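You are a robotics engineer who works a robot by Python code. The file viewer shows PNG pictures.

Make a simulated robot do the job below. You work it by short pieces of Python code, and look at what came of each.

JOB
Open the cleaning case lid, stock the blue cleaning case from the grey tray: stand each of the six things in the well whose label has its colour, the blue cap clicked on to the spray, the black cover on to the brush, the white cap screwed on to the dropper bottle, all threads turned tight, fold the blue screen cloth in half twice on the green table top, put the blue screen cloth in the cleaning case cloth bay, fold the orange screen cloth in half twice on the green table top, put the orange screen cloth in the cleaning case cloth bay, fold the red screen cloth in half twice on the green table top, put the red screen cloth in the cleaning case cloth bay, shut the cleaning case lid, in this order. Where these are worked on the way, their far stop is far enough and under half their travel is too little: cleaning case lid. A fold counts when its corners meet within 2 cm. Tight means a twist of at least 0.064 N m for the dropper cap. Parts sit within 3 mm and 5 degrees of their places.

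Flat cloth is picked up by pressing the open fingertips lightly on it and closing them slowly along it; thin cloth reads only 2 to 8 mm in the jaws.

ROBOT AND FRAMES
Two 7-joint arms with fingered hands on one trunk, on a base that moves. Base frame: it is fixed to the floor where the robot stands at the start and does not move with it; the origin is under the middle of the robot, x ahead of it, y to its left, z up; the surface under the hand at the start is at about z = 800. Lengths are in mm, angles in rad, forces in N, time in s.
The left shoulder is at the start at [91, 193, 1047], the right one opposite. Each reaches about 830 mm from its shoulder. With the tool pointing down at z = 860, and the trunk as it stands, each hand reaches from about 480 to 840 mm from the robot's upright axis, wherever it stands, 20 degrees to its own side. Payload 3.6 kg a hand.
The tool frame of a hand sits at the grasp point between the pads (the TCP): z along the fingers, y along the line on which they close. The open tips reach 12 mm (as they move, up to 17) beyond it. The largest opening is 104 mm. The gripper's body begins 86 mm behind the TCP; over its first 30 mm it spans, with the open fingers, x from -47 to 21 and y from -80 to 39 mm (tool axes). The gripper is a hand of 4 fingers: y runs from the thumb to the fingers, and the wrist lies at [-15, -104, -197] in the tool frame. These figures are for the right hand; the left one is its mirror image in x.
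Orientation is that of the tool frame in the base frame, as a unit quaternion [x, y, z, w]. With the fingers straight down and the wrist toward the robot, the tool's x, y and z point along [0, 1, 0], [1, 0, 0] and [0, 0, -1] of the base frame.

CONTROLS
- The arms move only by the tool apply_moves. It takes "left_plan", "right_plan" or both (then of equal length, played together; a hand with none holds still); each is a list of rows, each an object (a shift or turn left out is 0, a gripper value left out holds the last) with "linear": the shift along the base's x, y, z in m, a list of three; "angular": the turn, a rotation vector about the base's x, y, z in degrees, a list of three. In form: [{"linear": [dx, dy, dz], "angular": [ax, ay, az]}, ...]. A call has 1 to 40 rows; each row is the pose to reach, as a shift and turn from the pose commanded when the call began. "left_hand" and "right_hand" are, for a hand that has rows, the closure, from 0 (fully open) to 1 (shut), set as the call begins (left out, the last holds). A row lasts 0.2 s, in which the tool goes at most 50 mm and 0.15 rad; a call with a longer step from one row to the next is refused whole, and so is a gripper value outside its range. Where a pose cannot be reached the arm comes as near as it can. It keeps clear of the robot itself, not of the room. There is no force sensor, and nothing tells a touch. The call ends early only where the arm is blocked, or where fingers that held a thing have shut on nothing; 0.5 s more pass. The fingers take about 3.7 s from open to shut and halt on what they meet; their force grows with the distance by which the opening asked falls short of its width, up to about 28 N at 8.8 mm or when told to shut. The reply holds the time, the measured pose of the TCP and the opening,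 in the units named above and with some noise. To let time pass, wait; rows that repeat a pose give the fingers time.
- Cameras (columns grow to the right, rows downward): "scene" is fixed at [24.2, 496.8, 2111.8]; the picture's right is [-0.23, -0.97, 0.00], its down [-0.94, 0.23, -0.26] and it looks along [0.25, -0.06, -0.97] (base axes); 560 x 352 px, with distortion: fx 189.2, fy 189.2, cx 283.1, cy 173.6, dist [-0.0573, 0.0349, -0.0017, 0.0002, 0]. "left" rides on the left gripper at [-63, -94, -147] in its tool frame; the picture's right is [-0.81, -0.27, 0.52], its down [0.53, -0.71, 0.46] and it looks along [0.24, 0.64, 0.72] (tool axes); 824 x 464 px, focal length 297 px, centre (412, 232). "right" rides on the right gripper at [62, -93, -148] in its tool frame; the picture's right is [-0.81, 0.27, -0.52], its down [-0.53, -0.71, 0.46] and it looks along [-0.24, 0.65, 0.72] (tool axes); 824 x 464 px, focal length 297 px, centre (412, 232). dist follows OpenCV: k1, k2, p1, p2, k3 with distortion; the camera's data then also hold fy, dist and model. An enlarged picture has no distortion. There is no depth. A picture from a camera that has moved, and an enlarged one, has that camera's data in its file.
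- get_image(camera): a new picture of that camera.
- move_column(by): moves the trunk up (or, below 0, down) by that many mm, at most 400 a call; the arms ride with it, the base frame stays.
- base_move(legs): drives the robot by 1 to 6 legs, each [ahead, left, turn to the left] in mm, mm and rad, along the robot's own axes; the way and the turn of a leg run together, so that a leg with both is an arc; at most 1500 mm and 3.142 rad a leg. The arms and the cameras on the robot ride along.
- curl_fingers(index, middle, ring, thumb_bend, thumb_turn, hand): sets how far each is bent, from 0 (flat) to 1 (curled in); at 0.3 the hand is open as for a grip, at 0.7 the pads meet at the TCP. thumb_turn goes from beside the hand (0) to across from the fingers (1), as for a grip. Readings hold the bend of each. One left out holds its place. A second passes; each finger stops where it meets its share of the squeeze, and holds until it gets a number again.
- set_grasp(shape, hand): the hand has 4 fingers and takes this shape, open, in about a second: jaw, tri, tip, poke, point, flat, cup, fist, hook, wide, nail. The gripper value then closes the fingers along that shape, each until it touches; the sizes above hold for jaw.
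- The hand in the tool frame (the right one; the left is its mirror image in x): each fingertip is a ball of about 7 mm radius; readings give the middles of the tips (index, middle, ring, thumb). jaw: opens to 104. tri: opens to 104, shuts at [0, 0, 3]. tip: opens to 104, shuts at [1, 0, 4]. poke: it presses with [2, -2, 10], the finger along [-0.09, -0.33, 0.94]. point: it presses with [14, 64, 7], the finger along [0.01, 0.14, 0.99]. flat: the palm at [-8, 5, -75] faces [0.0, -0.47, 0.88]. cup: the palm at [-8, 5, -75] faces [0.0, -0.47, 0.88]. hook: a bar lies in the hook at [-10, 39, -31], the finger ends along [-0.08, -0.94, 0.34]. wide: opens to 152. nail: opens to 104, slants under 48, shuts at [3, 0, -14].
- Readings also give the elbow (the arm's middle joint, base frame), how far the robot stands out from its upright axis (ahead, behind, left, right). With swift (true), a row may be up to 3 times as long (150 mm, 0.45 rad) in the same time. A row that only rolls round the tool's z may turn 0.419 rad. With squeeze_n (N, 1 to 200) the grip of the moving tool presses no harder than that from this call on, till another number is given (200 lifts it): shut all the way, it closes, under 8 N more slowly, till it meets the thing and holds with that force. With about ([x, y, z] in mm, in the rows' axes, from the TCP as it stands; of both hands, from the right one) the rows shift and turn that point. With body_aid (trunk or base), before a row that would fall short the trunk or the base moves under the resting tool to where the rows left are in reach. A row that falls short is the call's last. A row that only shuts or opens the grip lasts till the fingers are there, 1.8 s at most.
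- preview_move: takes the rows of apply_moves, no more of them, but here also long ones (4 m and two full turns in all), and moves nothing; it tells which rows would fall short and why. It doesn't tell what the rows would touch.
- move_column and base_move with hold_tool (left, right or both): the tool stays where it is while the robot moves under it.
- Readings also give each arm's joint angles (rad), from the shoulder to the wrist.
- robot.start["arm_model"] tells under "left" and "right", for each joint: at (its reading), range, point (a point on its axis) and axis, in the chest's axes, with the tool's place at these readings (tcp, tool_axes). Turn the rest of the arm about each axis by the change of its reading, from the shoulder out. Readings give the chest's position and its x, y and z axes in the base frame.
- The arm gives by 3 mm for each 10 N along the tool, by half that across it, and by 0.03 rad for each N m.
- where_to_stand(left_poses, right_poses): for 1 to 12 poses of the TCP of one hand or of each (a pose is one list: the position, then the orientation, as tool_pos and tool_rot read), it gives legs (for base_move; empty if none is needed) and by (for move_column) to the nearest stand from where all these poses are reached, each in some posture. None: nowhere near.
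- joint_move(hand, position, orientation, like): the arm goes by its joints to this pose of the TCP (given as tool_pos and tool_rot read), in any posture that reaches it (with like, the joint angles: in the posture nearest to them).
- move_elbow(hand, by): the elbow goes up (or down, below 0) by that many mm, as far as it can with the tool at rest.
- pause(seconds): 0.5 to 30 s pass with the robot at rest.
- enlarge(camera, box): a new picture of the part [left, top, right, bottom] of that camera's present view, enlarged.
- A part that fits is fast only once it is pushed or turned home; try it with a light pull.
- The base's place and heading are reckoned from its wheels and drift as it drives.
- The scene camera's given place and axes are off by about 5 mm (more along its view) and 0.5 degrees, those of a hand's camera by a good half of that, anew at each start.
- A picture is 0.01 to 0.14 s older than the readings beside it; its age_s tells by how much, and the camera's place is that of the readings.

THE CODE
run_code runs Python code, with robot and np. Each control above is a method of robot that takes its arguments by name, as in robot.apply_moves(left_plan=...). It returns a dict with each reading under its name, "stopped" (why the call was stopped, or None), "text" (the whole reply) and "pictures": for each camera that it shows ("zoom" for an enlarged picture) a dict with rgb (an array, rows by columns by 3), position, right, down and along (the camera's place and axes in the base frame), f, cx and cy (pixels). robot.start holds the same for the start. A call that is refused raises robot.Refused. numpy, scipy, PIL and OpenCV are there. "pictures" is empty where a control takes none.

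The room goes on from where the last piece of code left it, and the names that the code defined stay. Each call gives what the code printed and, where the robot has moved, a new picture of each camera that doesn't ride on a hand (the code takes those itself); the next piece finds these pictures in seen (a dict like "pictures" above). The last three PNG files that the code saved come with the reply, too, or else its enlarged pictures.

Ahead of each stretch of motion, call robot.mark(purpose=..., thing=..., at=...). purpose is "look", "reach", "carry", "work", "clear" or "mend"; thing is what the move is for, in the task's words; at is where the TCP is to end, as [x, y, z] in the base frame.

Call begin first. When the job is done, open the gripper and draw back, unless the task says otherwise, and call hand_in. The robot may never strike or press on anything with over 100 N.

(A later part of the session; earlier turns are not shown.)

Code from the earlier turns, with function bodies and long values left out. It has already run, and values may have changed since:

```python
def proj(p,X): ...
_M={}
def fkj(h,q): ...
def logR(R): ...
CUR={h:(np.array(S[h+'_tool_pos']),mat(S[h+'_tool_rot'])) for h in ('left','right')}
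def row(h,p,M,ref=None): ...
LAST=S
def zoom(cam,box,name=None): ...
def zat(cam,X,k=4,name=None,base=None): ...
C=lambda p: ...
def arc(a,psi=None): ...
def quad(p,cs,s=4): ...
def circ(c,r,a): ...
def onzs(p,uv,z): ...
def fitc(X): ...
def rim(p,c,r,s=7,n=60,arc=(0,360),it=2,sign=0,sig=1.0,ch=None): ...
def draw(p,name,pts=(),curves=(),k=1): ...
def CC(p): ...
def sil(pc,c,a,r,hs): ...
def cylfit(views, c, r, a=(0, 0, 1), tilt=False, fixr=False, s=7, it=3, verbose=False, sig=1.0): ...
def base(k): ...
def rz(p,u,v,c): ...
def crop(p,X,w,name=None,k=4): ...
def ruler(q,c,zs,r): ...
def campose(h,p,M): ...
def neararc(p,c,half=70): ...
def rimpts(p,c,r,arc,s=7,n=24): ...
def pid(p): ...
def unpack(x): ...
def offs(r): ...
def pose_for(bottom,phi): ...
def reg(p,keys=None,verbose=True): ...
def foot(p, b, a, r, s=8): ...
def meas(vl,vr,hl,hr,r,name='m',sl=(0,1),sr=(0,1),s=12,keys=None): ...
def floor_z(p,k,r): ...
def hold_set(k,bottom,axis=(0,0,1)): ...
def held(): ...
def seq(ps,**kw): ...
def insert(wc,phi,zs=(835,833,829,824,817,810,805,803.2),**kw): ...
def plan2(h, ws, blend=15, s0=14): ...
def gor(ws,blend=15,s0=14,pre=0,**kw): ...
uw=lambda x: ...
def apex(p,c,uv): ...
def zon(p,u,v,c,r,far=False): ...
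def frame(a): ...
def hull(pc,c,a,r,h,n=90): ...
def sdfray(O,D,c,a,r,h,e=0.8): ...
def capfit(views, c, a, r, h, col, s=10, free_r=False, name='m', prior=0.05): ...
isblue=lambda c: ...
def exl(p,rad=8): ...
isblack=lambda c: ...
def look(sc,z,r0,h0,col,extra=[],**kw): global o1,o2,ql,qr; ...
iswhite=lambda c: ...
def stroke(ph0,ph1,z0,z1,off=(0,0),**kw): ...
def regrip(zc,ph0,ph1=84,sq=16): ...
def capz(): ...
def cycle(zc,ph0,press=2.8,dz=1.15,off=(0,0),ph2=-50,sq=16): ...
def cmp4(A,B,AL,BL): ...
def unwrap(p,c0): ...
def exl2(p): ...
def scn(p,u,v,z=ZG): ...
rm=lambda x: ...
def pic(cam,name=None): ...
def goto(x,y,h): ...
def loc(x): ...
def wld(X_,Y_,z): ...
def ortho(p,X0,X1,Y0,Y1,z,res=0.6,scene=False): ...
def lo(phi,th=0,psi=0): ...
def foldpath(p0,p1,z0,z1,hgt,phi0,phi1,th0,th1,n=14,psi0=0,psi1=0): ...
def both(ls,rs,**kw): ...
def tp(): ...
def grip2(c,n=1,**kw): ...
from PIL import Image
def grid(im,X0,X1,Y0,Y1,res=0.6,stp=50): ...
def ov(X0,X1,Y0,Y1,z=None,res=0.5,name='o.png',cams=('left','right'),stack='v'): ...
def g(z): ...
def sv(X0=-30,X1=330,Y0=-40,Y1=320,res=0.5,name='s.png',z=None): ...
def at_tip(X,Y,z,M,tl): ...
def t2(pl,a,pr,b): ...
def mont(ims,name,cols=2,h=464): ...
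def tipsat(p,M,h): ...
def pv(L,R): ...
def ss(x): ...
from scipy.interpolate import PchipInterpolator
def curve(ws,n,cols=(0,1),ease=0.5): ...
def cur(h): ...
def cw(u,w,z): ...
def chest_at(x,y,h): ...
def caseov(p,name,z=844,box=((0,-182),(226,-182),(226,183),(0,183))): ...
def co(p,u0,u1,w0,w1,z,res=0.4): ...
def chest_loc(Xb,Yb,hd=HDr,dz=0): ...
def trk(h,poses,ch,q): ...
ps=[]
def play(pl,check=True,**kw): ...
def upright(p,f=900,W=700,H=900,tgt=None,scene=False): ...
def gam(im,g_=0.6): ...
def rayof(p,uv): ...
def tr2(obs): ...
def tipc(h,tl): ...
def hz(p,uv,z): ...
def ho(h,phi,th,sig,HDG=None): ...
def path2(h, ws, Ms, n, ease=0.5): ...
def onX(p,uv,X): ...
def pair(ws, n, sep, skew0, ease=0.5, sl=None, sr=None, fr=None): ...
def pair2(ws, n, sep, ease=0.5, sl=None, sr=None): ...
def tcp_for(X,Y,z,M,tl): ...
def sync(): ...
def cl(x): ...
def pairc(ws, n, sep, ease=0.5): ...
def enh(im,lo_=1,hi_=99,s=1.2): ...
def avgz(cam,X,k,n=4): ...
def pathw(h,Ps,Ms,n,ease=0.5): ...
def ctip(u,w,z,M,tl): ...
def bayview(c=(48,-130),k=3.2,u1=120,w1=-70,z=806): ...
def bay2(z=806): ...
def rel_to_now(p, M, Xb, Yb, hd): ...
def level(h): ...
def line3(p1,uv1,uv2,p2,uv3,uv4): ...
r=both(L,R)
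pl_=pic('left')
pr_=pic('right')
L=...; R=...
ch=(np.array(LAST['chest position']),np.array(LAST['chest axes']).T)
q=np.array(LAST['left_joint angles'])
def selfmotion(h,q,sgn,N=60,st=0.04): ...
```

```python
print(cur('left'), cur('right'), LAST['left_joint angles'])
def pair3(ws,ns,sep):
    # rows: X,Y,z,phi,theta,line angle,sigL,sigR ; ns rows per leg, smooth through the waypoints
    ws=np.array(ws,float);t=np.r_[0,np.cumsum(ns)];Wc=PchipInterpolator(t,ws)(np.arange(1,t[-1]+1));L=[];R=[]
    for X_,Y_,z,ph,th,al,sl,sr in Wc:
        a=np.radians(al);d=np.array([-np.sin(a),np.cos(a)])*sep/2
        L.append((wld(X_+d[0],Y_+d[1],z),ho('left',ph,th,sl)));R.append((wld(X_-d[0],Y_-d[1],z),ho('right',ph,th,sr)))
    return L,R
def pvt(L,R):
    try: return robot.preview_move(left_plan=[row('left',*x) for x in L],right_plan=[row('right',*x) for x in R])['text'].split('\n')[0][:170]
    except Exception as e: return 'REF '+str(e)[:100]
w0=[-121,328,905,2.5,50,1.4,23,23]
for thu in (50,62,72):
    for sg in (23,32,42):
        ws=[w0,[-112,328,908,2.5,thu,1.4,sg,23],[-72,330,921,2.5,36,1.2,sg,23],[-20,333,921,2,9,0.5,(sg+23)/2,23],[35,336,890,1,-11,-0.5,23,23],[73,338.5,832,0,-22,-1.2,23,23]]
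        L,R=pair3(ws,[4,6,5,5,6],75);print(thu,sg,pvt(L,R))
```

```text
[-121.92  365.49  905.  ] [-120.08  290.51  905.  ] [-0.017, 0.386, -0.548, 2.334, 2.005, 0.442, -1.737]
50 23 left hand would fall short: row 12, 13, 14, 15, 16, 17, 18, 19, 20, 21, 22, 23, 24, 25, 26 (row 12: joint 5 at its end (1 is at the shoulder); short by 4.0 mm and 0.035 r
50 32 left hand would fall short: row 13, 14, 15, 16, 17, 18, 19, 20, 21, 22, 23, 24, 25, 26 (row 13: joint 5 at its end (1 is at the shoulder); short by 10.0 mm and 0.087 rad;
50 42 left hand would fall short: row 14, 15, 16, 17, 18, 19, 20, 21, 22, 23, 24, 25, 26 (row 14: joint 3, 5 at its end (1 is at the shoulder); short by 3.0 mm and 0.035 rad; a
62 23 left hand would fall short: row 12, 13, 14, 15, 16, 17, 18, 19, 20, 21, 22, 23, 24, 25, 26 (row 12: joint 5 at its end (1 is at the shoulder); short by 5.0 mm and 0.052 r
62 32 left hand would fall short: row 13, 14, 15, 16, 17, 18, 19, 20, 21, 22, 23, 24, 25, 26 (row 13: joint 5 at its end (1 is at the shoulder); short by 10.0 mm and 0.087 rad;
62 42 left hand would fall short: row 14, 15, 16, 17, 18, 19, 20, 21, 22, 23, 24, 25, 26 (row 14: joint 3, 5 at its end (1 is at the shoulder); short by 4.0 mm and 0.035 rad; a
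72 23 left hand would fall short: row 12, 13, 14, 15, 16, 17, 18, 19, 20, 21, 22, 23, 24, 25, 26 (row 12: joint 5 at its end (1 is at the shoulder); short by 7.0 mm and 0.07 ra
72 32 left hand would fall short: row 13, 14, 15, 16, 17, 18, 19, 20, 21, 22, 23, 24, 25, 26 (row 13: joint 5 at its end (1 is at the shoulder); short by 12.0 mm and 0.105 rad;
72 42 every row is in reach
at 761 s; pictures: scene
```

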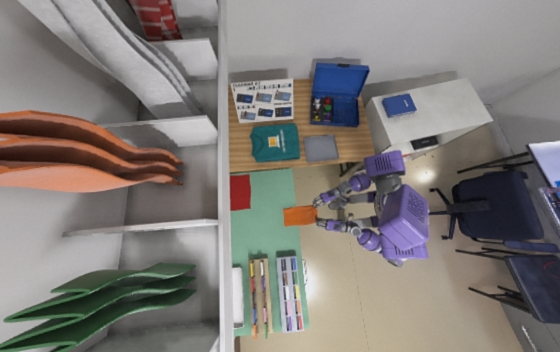

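```python
res=[]
for thu in (68,76,84):
    for sg,yw in ((23,0),(23,-8),(29,-8),(23,-15),(29,-15),(35,0),(35,-8)):
        ws=[w0,[-110,328,908,2.5+yw,thu,1.4+yw*0.5,sg,23],[-85,330,918,2.5+yw,42,1.2+yw*0.5,sg,23],[-20,333,921,2+yw*0.3,9,0.5,(sg+23)/2,23],[35,336,890,1,-11,-0.5,23,23],[73,338.5,832,0,-22,-1.2,23,23]]
        L,R=pair3(ws,[6,7,6,5,6],75);print(thu,sg,yw,pvt(L,R)[:60])
```

```text
68 23 0 left hand would fall short: row 16, 17, 18, 19, 20, 21, 22, 
68 23 -8 left hand would fall short: row 16, 17, 18, 19, 20, 21, 22, 
68 29 -8 left hand would fall short: row 17, 18, 19, 20, 21, 22, 23, 
68 23 -15 every row is in reach
68 29 -15 every row is in reach
68 35 0 left hand would fall short: row 17, 18, 19, 20, 21, 22, 23, 
68 35 -8 every row is in reach
76 23 0 left hand would fall short: row 16, 17, 18, 19, 20, 21, 22, 
76 23 -8 left hand would fall short: row 16, 17, 18, 19, 20, 21, 22, 
76 29 -8 left hand would fall short: row 17, 18, 19, 20, 21, 22, 23, 
76 23 -15 every row is in reach
76 29 -15 every row is in reach
76 35 0 left hand would fall short: row 17, 18, 19, 20, 21, 22, 23, 
76 35 -8 every row is in reach
84 23 0 left hand would fall short: row 16, 17, 18, 19, 20, 21, 22, 
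84 23 -8 left hand would fall short: row 16, 17, 18, 19, 20, 21, 22, 
84 29 -8 left hand would fall short: row 17, 18, 19, 20, 21, 22, 23, 
84 23 -15 left hand would fall short: row 17, 18, 19, 20, 21, 22, 23, 
84 29 -15 every row is in reach
84 35 0 left hand would fall short: row 17, 18, 19, 20, 21, 22, 23, 
84 35 -8 every row is in reach
at 761 s; pictures: scene
```

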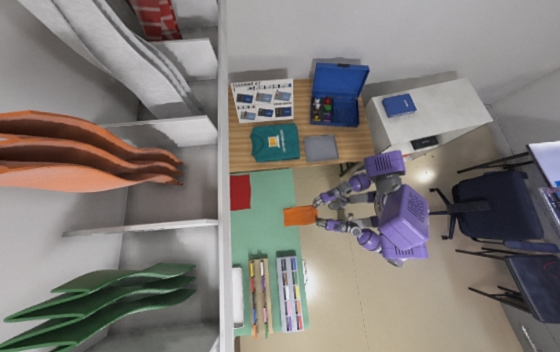

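```python
thu,sg,yw=66,28,-15
ws=[w0,[-108,328,908,2.5+yw,thu,1.4+yw*0.8,sg,23],[-83,330,918,2.5+yw,42,1.2+yw*0.8,sg,23],[-20,333,921,2+yw*0.3,9,0.5+yw*0.2,(sg+23)/2,23],[35,336,890,1,-11,-0.5,23,23],[73,338.5,832,0,-22,-1.2,23,23]]
L,R=pair3(ws,[5,6,6,5,6],75);t=pvt(L,R);print(t)
assert 'every row' in t
robot.mark(purpose='work',thing='orange screen cloth',at=wld(73,301,832).tolist())
r=both(L,R)
print(r['left_fingertips'],r['right_fingertips'])
for h in ('left','right'): e=r[h+'_elbow'];print(h,loc(e),e[2],r[h+'_joint angles'])
pl_=pic('left');pr_=pic('right')
mont([gam(pl_['rgb'],.8),gam(pr_['rgb'],.8)],'a.png',cols=1)
P=ov(-60,140,240,440,z=802,res=0.4,name='o.png',stack='h')
```

```text
every row is in reach
left at [ 32.6 479.  831.8] err [-0.58  0.31 -0.2 ] ang [0.08 0.17 0.04] open 0.0 t 769.1
right at [107.3 465.8 831.8] err [ 0.31  0.39 -0.2 ] ang [-0.37 -0.08 -0.09] open 0.0 t 769.1
[[-3.1, -0.3, 2.6], [12.8, 4.5, 4.8], [27.3, 2.2, -0.9], [5.6, -7.2, 3.5]] [[5.4, 4.1, 4.7], [-12.2, 1.7, 5.0], [-27.5, 7.6, -1.0], [-0.4, -5.9, 3.5]]
left [-220.6   574.56] 979.0 [1.175, 0.222, -0.506, 1.295, 0.665, -1.45, 0.654]
right [-218.55   94.98] 985.0 [1.215, 0.176, -0.572, 1.244, 0.674, -1.428, 0.679]
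at 769 s; pictures: scene, a.png, o.png
```

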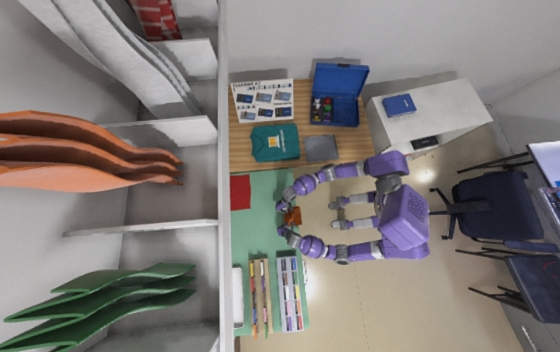

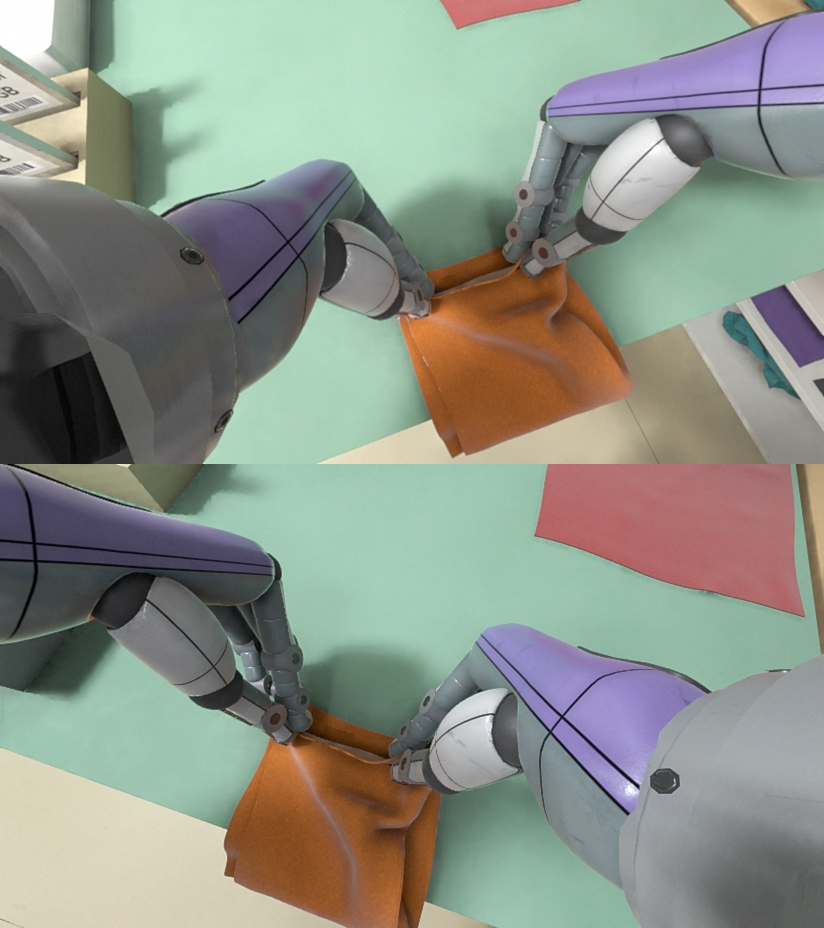

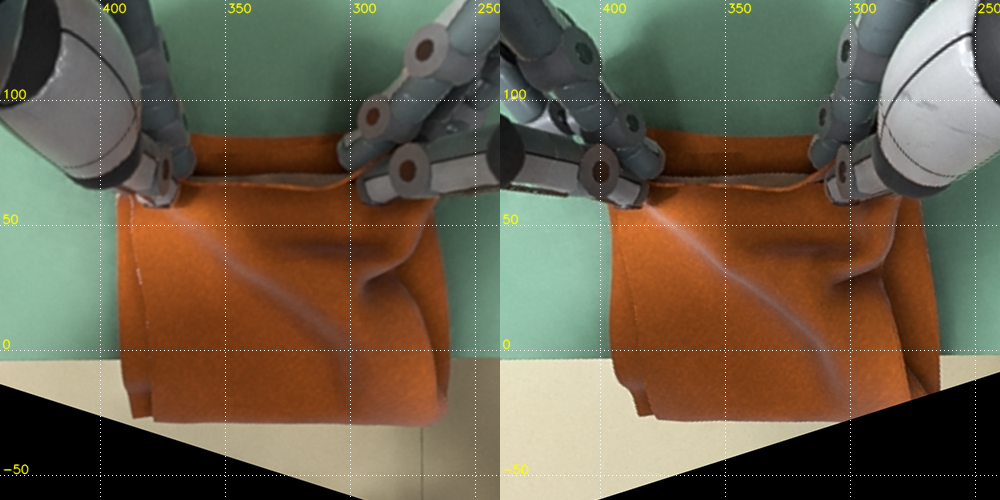

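```python
SL=SR=23
L,R=pair2([[73,338.5,832,0,-22,-1.2],[80,339,829,0,-22,-2.5]],2,75)
r=both(L,R)
robot.mark(purpose='clear',thing='orange screen cloth',at=wld(90,301,845).tolist())
L,R=pair2([[80,339,829,0,-22,-2.5],[93,339,832,0,-19,-2.5],[95,339,848,0,-12,-2.5]],8,75)
r=both(L,R,left_hand=0.6,right_hand=0.6)
a=zat('left',wld(80,375,805),3);b=zat('right',wld(80,365,805),3)
mont([gam(a['rgb'],.8),gam(b['rgb'],.8)],'a.png',cols=1)
P=ov(-60,140,240,440,z=803,res=0.4,name='o.png',stack='h')
```

```text
left at [ 34.  486.  828.9] err [ 0.06 -0.52 -0.1 ] ang [0.21 0.18 0.07] open 0.0 t 770.6
right at [108.1 472.1 828.6] err [ 0.66  0.53 -0.4 ] ang [-0.18 -0.12 -0.25] open 0.0 t 770.6
left at [ 36.4 501.  848.3] err [ 0.11 -0.34  0.3 ] ang [-0.15 -0.15 -0.05] open 41.1 t 772.6
right at [109.7 486.4 847.2] err [-0.08  0.01 -0.8 ] ang [ 0.04 -0.09 -0.09] open 41.3 t 772.6
at 773 s; pictures: scene, a.png, o.png
```

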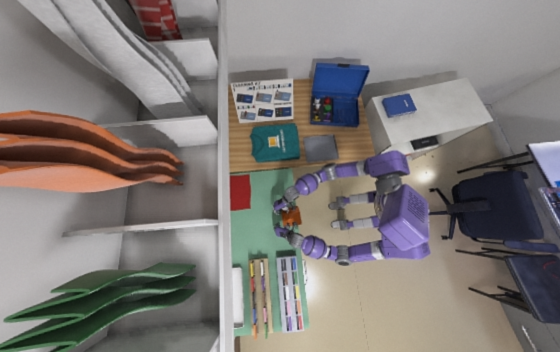

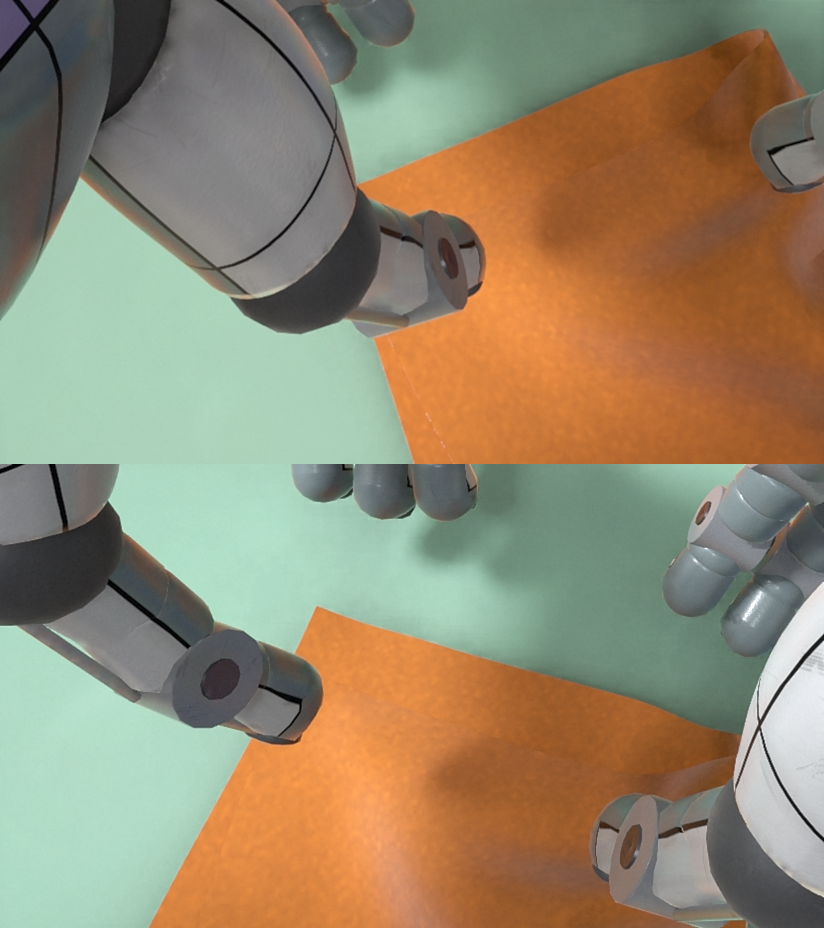

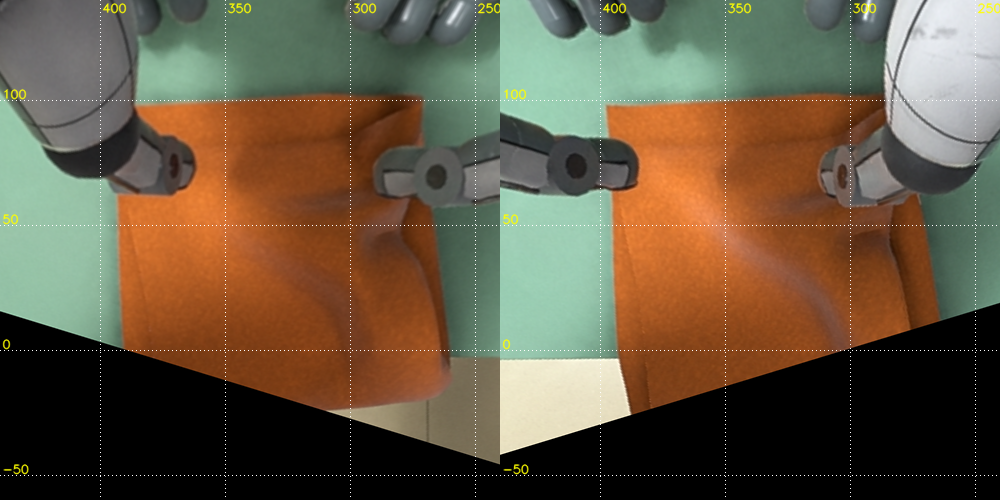

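```python
robot.mark(purpose='reach',thing='orange screen cloth',at=wld(-62,290,803).tolist())
L,R=pair3([[95,339,848,0,-12,-2.5,23,23],[70,337,872,0,5,-2,24,23],[0,333,880,0,35,-1,26,22],[-62,329,850,0,60,0,28,22],[-62,327,803,0,74,0,28,22]],[3,5,5,5],78)
La,Ra=pair3([[-62,327,803,0,74,0,28,22],[-13,327,807,0,74,0,28,22],[-14,327,890,0,60,0,28,22],[-40,330,975,0,48,0,28,22],[60,330,900,0,5,0,23,23],[125,330,848,0,-10,0,22,24]],[2,4,4,5,4],78)
print(pvt(L+La,R+Ra))
r=both(L,R,left_hand=0.5,right_hand=0.5);tp()
for h in ('left','right'): e=r[h+'_elbow'];print(h,loc(e),e[2],r[h+'_joint angles'])
a=zat('left',wld(-20,320,805),4);b=zat('right',wld(-20,335,805),4)
mont([gam(a['rgb'],.8),gam(b['rgb'],.8)],'a.png',cols=1)
zs=sv(-70,140,235,435,res=0.3,name='s.png',z=804)
```

```text
every row is in reach
left at [ 21.3 343.  803.5] err [-0.51 -0.02  0.5 ] ang [ 0.26 -0.01  0.2 ] open 50.7 t 777.4
right at [ 98.6 331.3 802.4] err [-0.25  0.48 -0.6 ] ang [-0.12  0.12  0.11] open 50.4 t 777.4
left [[-52.4, 359.3, 834.9], [-45.0, 374.4, 833.1], [-69.6, 365.5, 770.2]]
right [[-50.7, 295.3, 833.1], [-45.0, 279.7, 831.9], [-68.8, 289.8, 769.8]]
left [-503.38  512.56] 886.0 [0.169, -0.026, -0.126, 1.456, -0.393, 0.833, 0.468]
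right [-407.48    9.37] 911.0 [0.56, 0.506, -1.11, 1.468, -2.108, -1.065, 2.62]
at 777 s; pictures: scene, a.png, s.png
```

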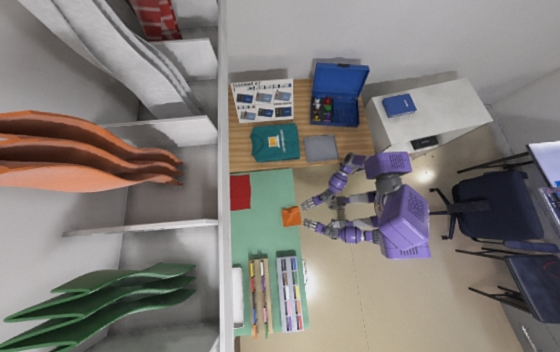

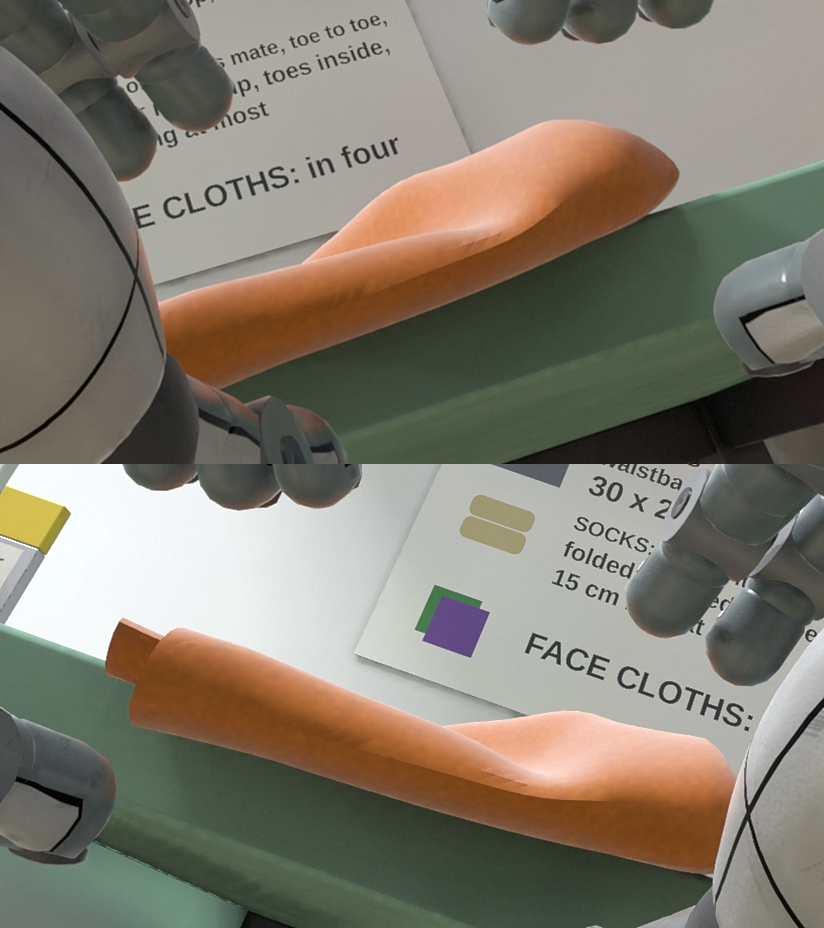

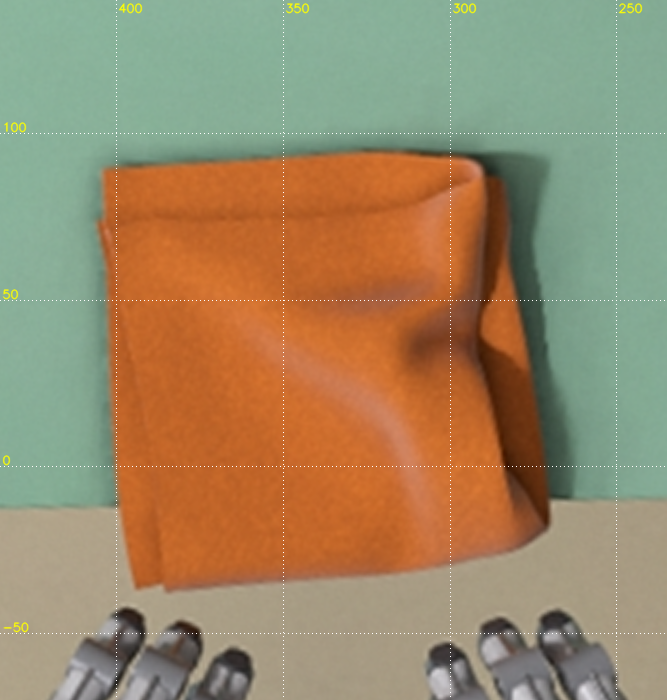

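```python
import inspect
print(cur('left'),cur('right'))
```

```text
[-62. 366. 803.] [-62. 288. 803.]
at 777 s; pictures: none, as the robot has not moved
```

```python
pl=pic('left','l.png');pr=pic('right','r.png');_=sv(-100,600,-40,500,0.8)
```

```text
at 777 s; pictures: l.png, r.png, s.png
```

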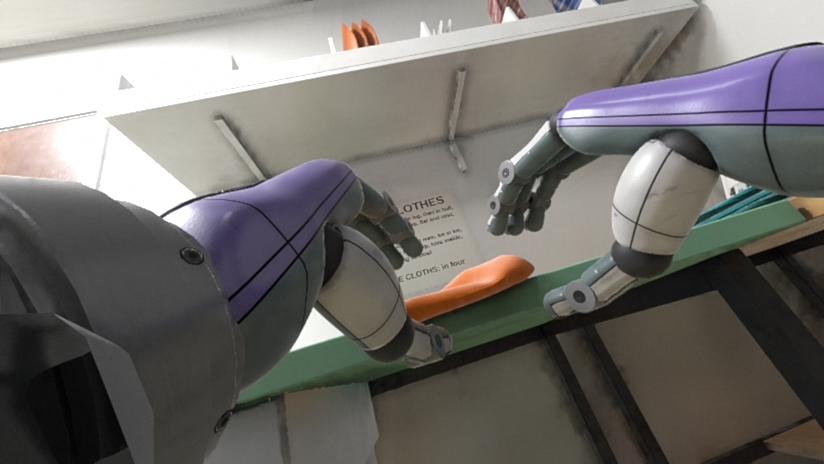

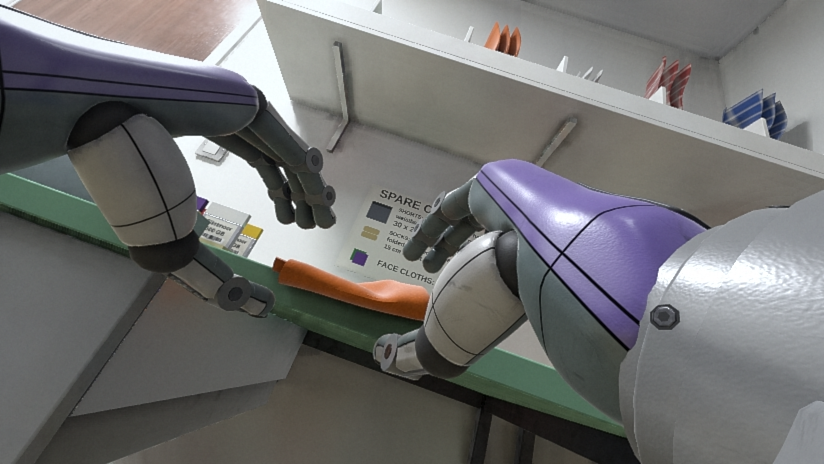

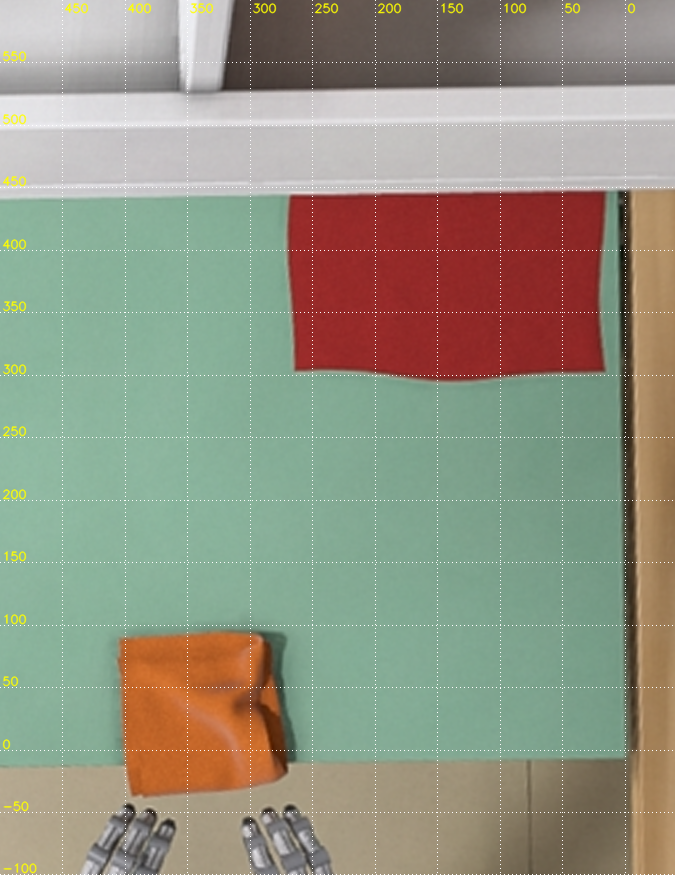

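```python
zs=[]
for i in range(6):
    ps=pic('scene') if i==0 else ps
    uv=proj(ps,wld(30,340,803))
    w=560/6/2;h=352/6/2
    z=zoom('scene',[uv[0]-w,uv[1]-h,uv[0]+w,uv[1]+h]);zs.append(z)
z=dict(zs[0]);z['rgb']=np.mean([q['rgb'] for q in zs],0).astype(np.uint8)
im=grid(ortho(z,-50,120,250,430,802,0.2,True),-50,120,250,430,0.2)
Image.fromarray(im).save('s.png')
print(z['rgb'].shape)
```

```text
(350, 560, 3)
at 777 s; pictures: s.png
```

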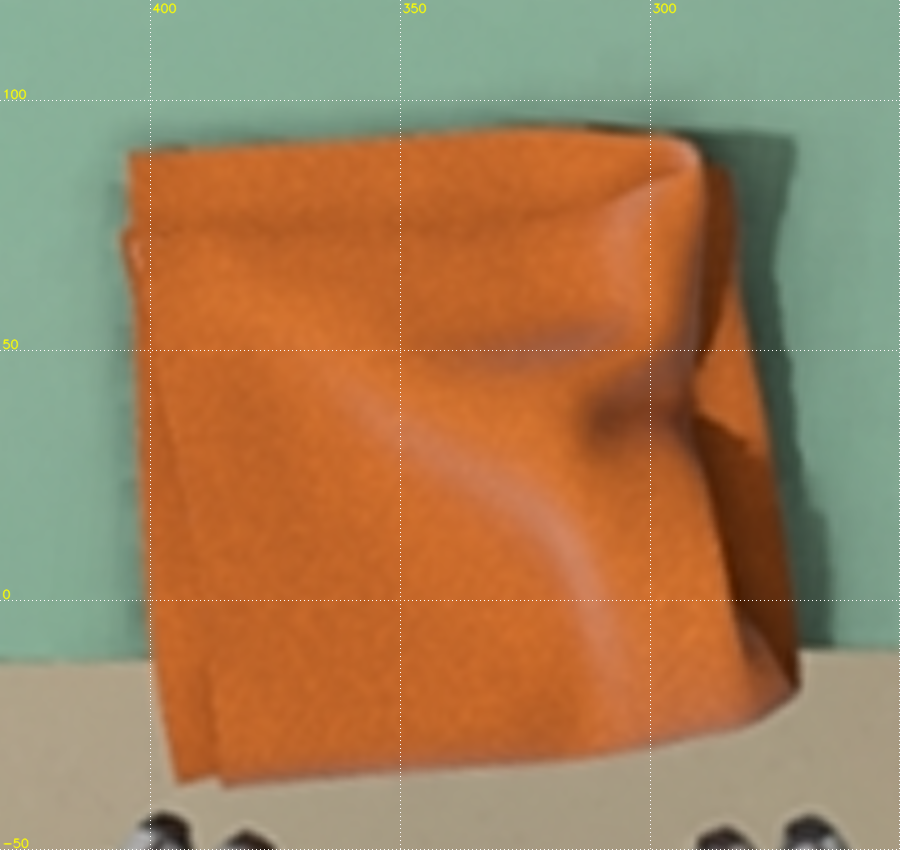

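```python
tl=np.array(LAST['left_fingertips'][3])
M18=ho('left',0,18,25)
q=at_tip(52,376,835,M18,tl);ql=np.r_[loc(q[0]),q[0][2]];print(ql)
Pth=path2('left',[[-66,368,845],[-20,372,885],ql],[ho('left',0,62,28),ho('left',0,38,27),M18],14)
for p,M in Pth:
    t=p+M@tl;print(np.r_[loc(p),p[2]].round(),np.r_[loc(t),t[2]].round())
print(robot.preview_move(left_plan=[row('left',*x) for x in Pth])['text'][:500])
print(LAST['left_joint angles'])
```

```text
[ 83.84 376.89 847.35]
[-64. 366. 813.] [-73. 365. 780.]
[-65. 367. 826.] [-76. 366. 793.]
[-66. 368. 839.] [-79. 367. 808.]
[-65. 368. 852.] [-81. 368. 822.]
[-55. 370. 866.] [-75. 369. 838.]
[-40. 371. 878.] [-62. 370. 852.]
[-23. 372. 885.] [-48. 371. 862.]
[ -7. 373. 885.] [-34. 372. 863.]
[  9. 374. 883.] [-19. 373. 863.]
[ 27. 375. 878.] [ -3. 374. 861.]
[ 43. 375. 872.] [ 13. 374. 856.]
[ 59. 376. 864.] [ 28. 375. 849.]
[ 73. 377. 855.] [ 41. 376. 842.]
[ 84. 377. 847.] [ 52. 376. 835.]
every row is in reach
left fingertips at the last pose, as now bent (base frame): [[46.0, 519.0, 856.0], [31.0, 524.0, 849.0], [15.0, 528.0, 847.0], [30.0, 458.0, 834.0]]
[0.169, -0.026, -0.126, 1.456, -0.393, 0.833, 0.468]
at 777 s; pictures: scene
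```

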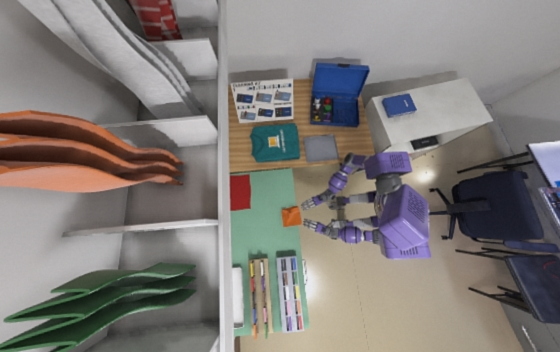

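```python
robot.mark(purpose='reach',thing='orange screen cloth',at=[float(v) for v in q[0]])
r=play({'left':Pth});print(LAST['left_joint angles'],tipc('left',tl))
a=avgz('left',wld(70,380,803),3,3)
Image.fromarray(gam(a['rgb'],.9)).save('a.png')
im=grid(ortho(C(a),0,120,320,420,803,0.15),0,120,320,420,0.15) if False else None
P=ov(-50,130,250,430,803,0.25,cams=('left',))
```

```text
left at [ 33.6 488.9 846.9] err [-0.27  0.13 -0.45] ang [ 0.13 -0.16  0.17] open 50.7 t 780.7
[0.808, 0.36, -0.517, 1.73, 0.286, -0.82, 0.721] [ 52. 376. 835.]
at 781 s; pictures: scene, a.png, o.png
```

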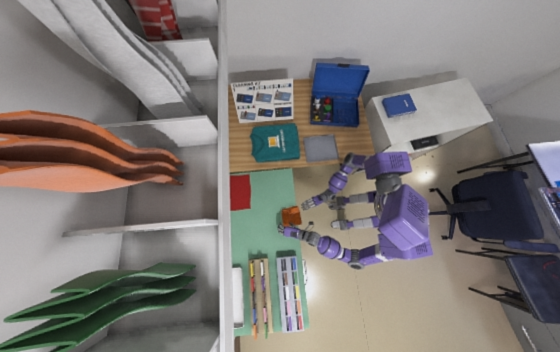

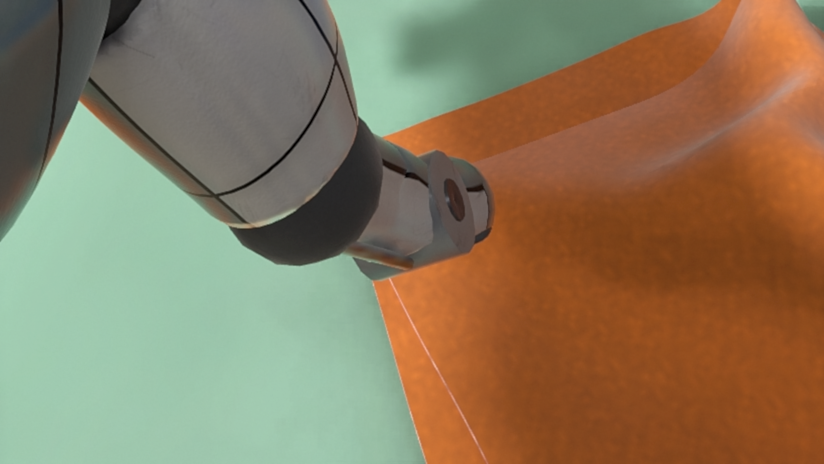

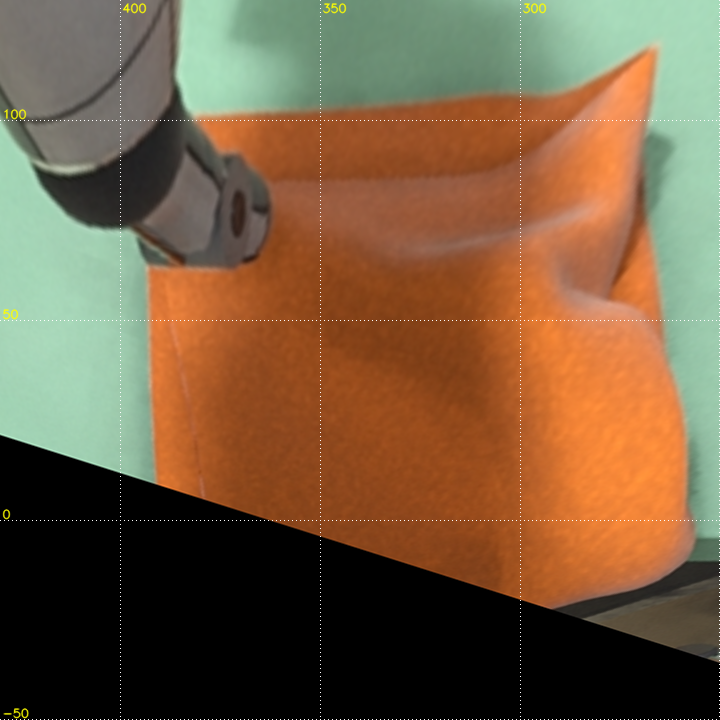

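```python
robot.mark(purpose='work',thing='orange screen cloth',at=[float(v) for v in at_tip(64,371,811.5,M18,tl)[0]])
seq=[(52,374.5,828),(52,373,819),(52,372,813.5),(52.5,372,811.5),(55,372,811.3),(58,371.7,811.3),(61,371.3,811.3),(64,371,811.3)]
r=play({'left':[at_tip(*s,M18,tl) for s in seq]})
a=avgz('left',wld(70,370,803),2.4,3)
Image.fromarray(gam(a['rgb'],.9)).save('a.png')
P=ov(-50,130,250,430,803,0.25,cams=('left',))
```

```text
left at [ 40.6 499.  825.8] err [-0.08 -0.84  2.15] ang [-0.08  0.11  0.16] open 52.5 t 782.6
at 783 s; pictures: scene, a.png, o.png
```

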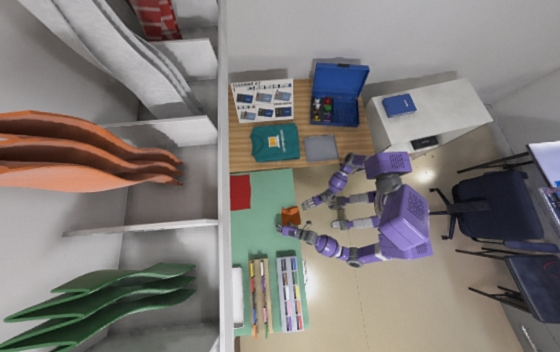

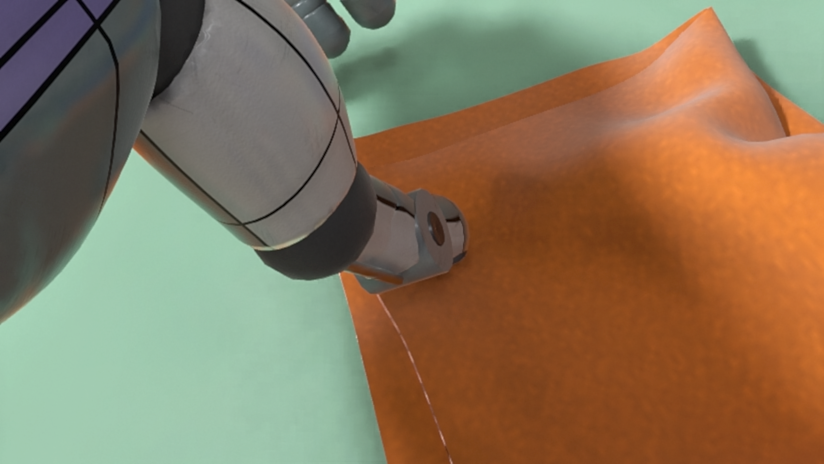

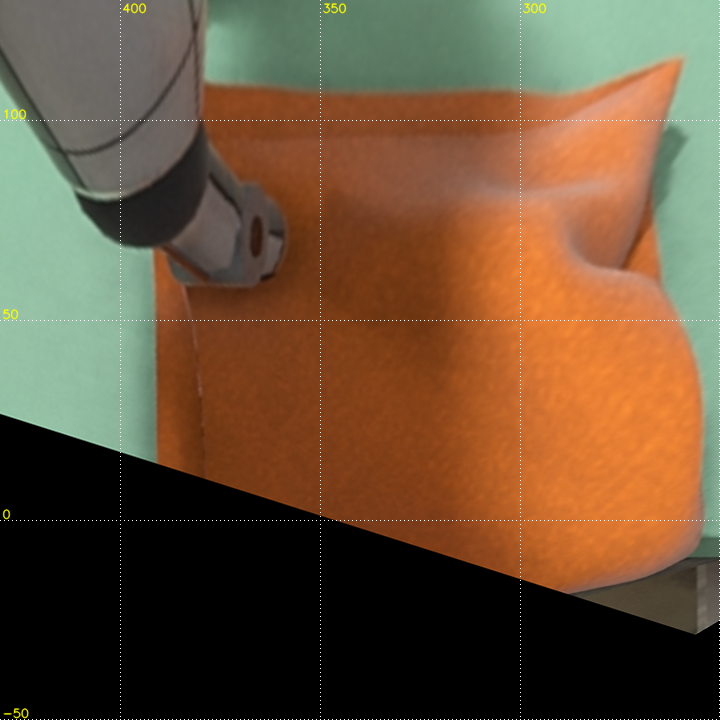

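```python
def sz(X0=-50,X1=130,Y0=250,Y1=430,zz=802,res=0.2,name='s.png',n=5):
    ps=pic('scene');uv=proj(ps,wld((X0+X1)/2,(Y0+Y1)/2,zz))
    k=min(6,352/(max(X1-X0,0)*0.16+6)) if False else 6
    w=560/k/2;h=352/k/2
    zs=[zoom('scene',[uv[0]-w,uv[1]-h,uv[0]+w,uv[1]+h]) for _ in range(n)]
    z=dict(zs[0]);z['rgb']=np.mean([q['rgb'] for q in zs],0).astype(np.uint8)
    Image.fromarray(grid(ortho(z,X0,X1,Y0,Y1,zz,res,True),X0,X1,Y0,Y1,res)).save(name);return z
_=sz()
a=avgz('right',wld(30,330,803),2.5,3);Image.fromarray(gam(a['rgb'],.9)).save('a.png')
tp()
```

```text
left [[126.7, 364.7, 834.8], [128.9, 380.2, 828.3], [61.6, 368.4, 812.7]]
right [[-51.1, 295.0, 832.9], [-45.4, 279.4, 831.7], [-69.3, 289.5, 769.6]]
at 783 s; pictures: s.png, a.png
```

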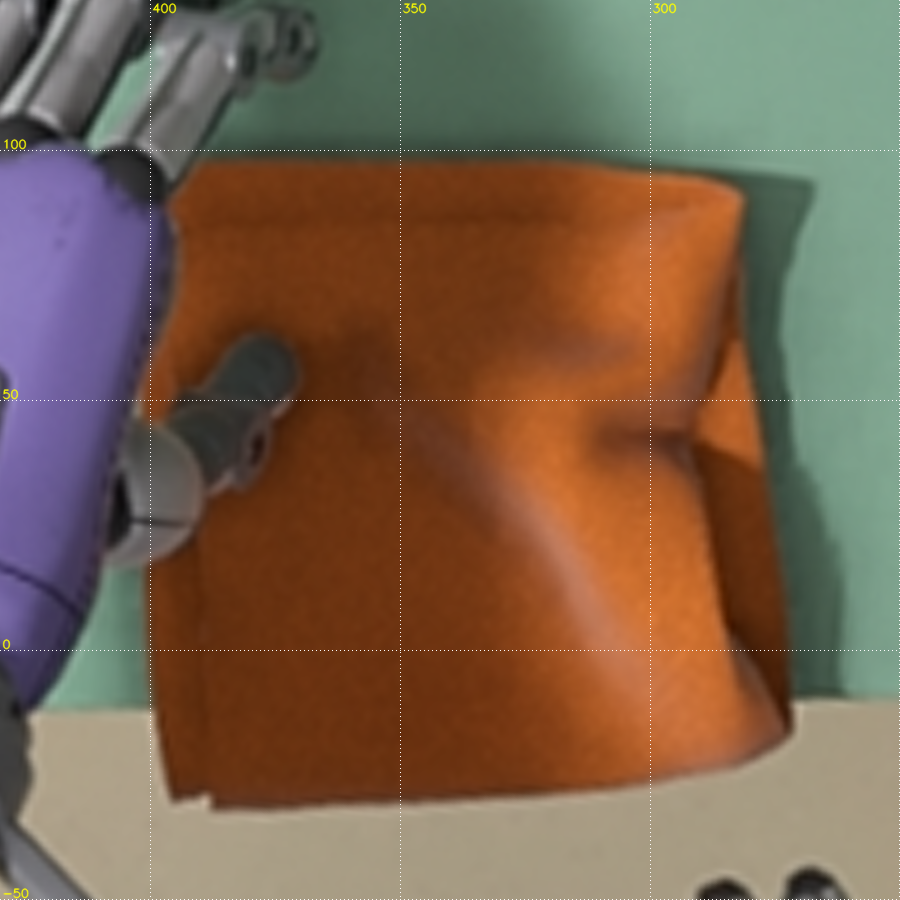

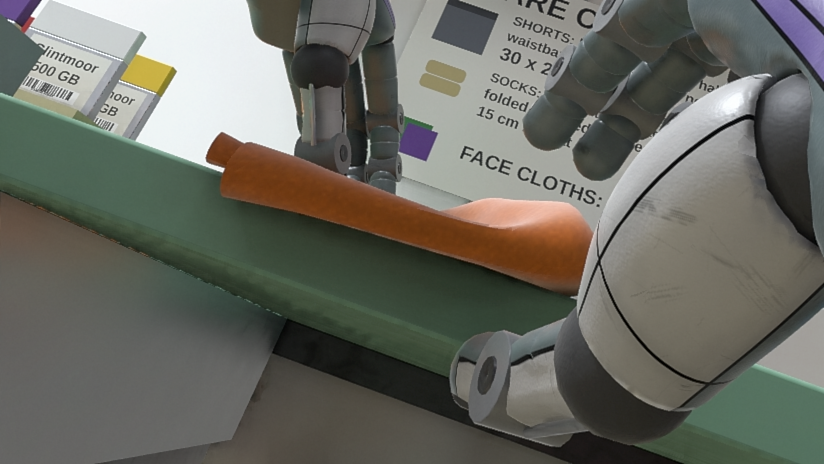

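```python
robot.mark(purpose='reach',thing='orange screen cloth',at=[float(v) for v in wld(-58,360,803)])
q1=at_tip(62,371,822,M18,tl);q1l=np.r_[loc(q1[0]),q1[0][2]]
Pth=path2('left',[q1l,[60,372,865],[-20,368,885],[-62,364,845],[-58,360,803]],[M18,ho('left',0,22,25),ho('left',0,40,27),ho('left',0,62,28),ho('left',0,74,28)],18)
for p,M in Pth:
    t=p+M@tl;print(np.r_[loc(p),p[2]].round(),np.r_[loc(t),t[2]].round())
print(robot.preview_move(left_plan=[row('left',*x) for x in Pth])['text'][:200])
r=play({'left':Pth[:5]})
a=avgz('left',wld(80,385,803),3,3);Image.fromarray(gam(a['rgb'],.9)).save('a.png')
P=ov(-50,130,250,430,803,0.25,cams=('left',))
```

```text
[ 94. 372. 833.] [ 62. 371. 821.]
[ 89. 372. 843.] [ 58. 371. 830.]
[ 80. 372. 853.] [ 48. 371. 839.]
[ 67. 372. 862.] [ 36. 371. 847.]
[ 53. 372. 868.] [ 23. 371. 852.]
[ 38. 372. 873.] [  9. 371. 856.]
[ 22. 371. 878.] [ -7. 370. 859.]
[  5. 370. 882.] [-23. 369. 862.]
[-11. 369. 885.] [-37. 368. 862.]
[-25. 368. 884.] [-49. 367. 860.]
[-39. 367. 878.] [-61. 366. 851.]
[-52. 366. 867.] [-71. 365. 838.]
[-60. 365. 854.] [-76. 364. 824.]
[-62. 364. 843.] [-76. 363. 812.]
[-62. 363. 832.] [-74. 362. 800.]
[-61. 362. 821.] [-71. 361. 789.]
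[-60. 361. 811.] [-69. 360. 778.]
[-58. 360. 803.] [-66. 359. 770.]
every row is in reach
left fingertips at the last pose, as now bent (base frame): [[37.0, 355.0, 834.0], [23.0, 365.0, 832.0], [8.0, 371.0, 832.0], [29.0, 339.0, 769.0]]
left at [ 33.6 457.3 868. ] err [-0.39 -0.61  0.23] ang [0.01 0.13 0.09] open 51.2 t 784.3
at 784 s; pictures: scene, a.png, o.png
```

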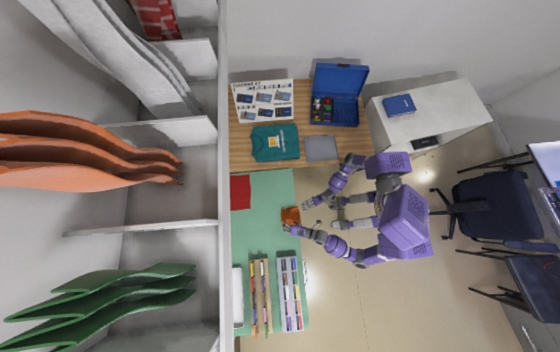

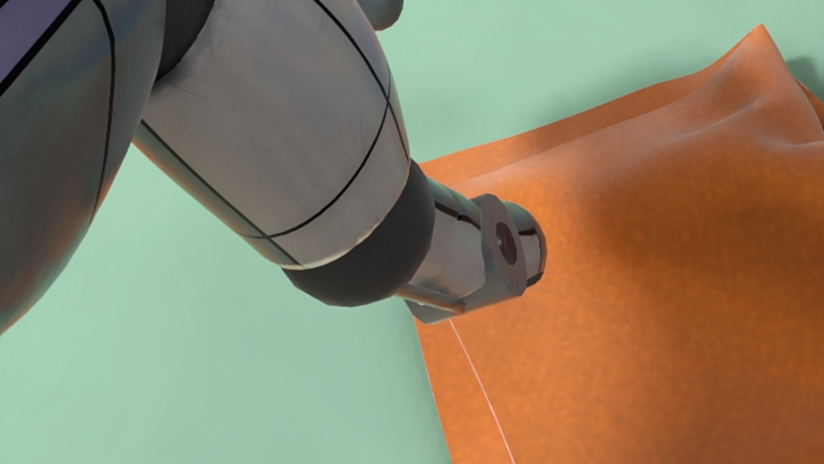

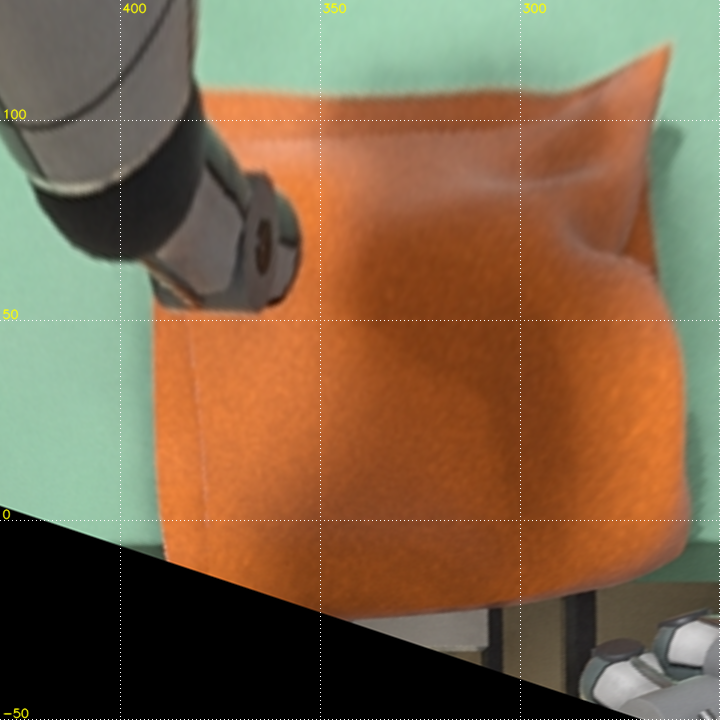

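```python
Lp=path2('left',[[-20,368,885],[-62,365,845],[-56,364,805],[-32,364,805]],[ho('left',0,40,27),ho('left',0,62,28),ho('left',0,74,28),ho('left',0,74,28)],15)
Rp=[CUR['right']]*9+path2('right',[[-32,297,805]],[ho('right',0,74,22)],6)
print(pvt(Lp,Rp))
robot.mark(purpose='reach',thing='orange screen cloth',at=[float(v) for v in wld(-13,364,807)])
r=both(Lp,Rp);tp();print(LAST['left_joint angles'],LAST['right_joint angles'])
a=avgz('left',wld(-15,300,803),2.5,2);b=avgz('right',wld(-15,360,803),2.5,2);mont([a['rgb'],b['rgb']],'a.png',cols=1)
_=sz()
```

```text
every row is in reach
left at [ 28.4 372.4 804.5] err [-0.08  0.06 -0.5 ] ang [-0.17 -0.27 -0.11] open 51.2 t 787.7
right at [ 94.7 362.1 803.9] err [ 0.05  0.24 -1.1 ] ang [-0.19  0.08 -0.06] open 50.4 t 787.7
left [[-22.1, 357.0, 835.9], [-14.6, 372.0, 833.9], [-38.3, 362.0, 771.5]]
right [[-20.8, 304.0, 834.6], [-15.2, 288.3, 833.4], [-39.0, 298.4, 771.3]]
[0.257, -0.024, -0.133, 1.391, -0.382, 0.805, 0.48] [0.625, 0.459, -1.103, 1.403, -2.091, -1.026, 2.637]
at 788 s; pictures: scene, a.png, s.png
```

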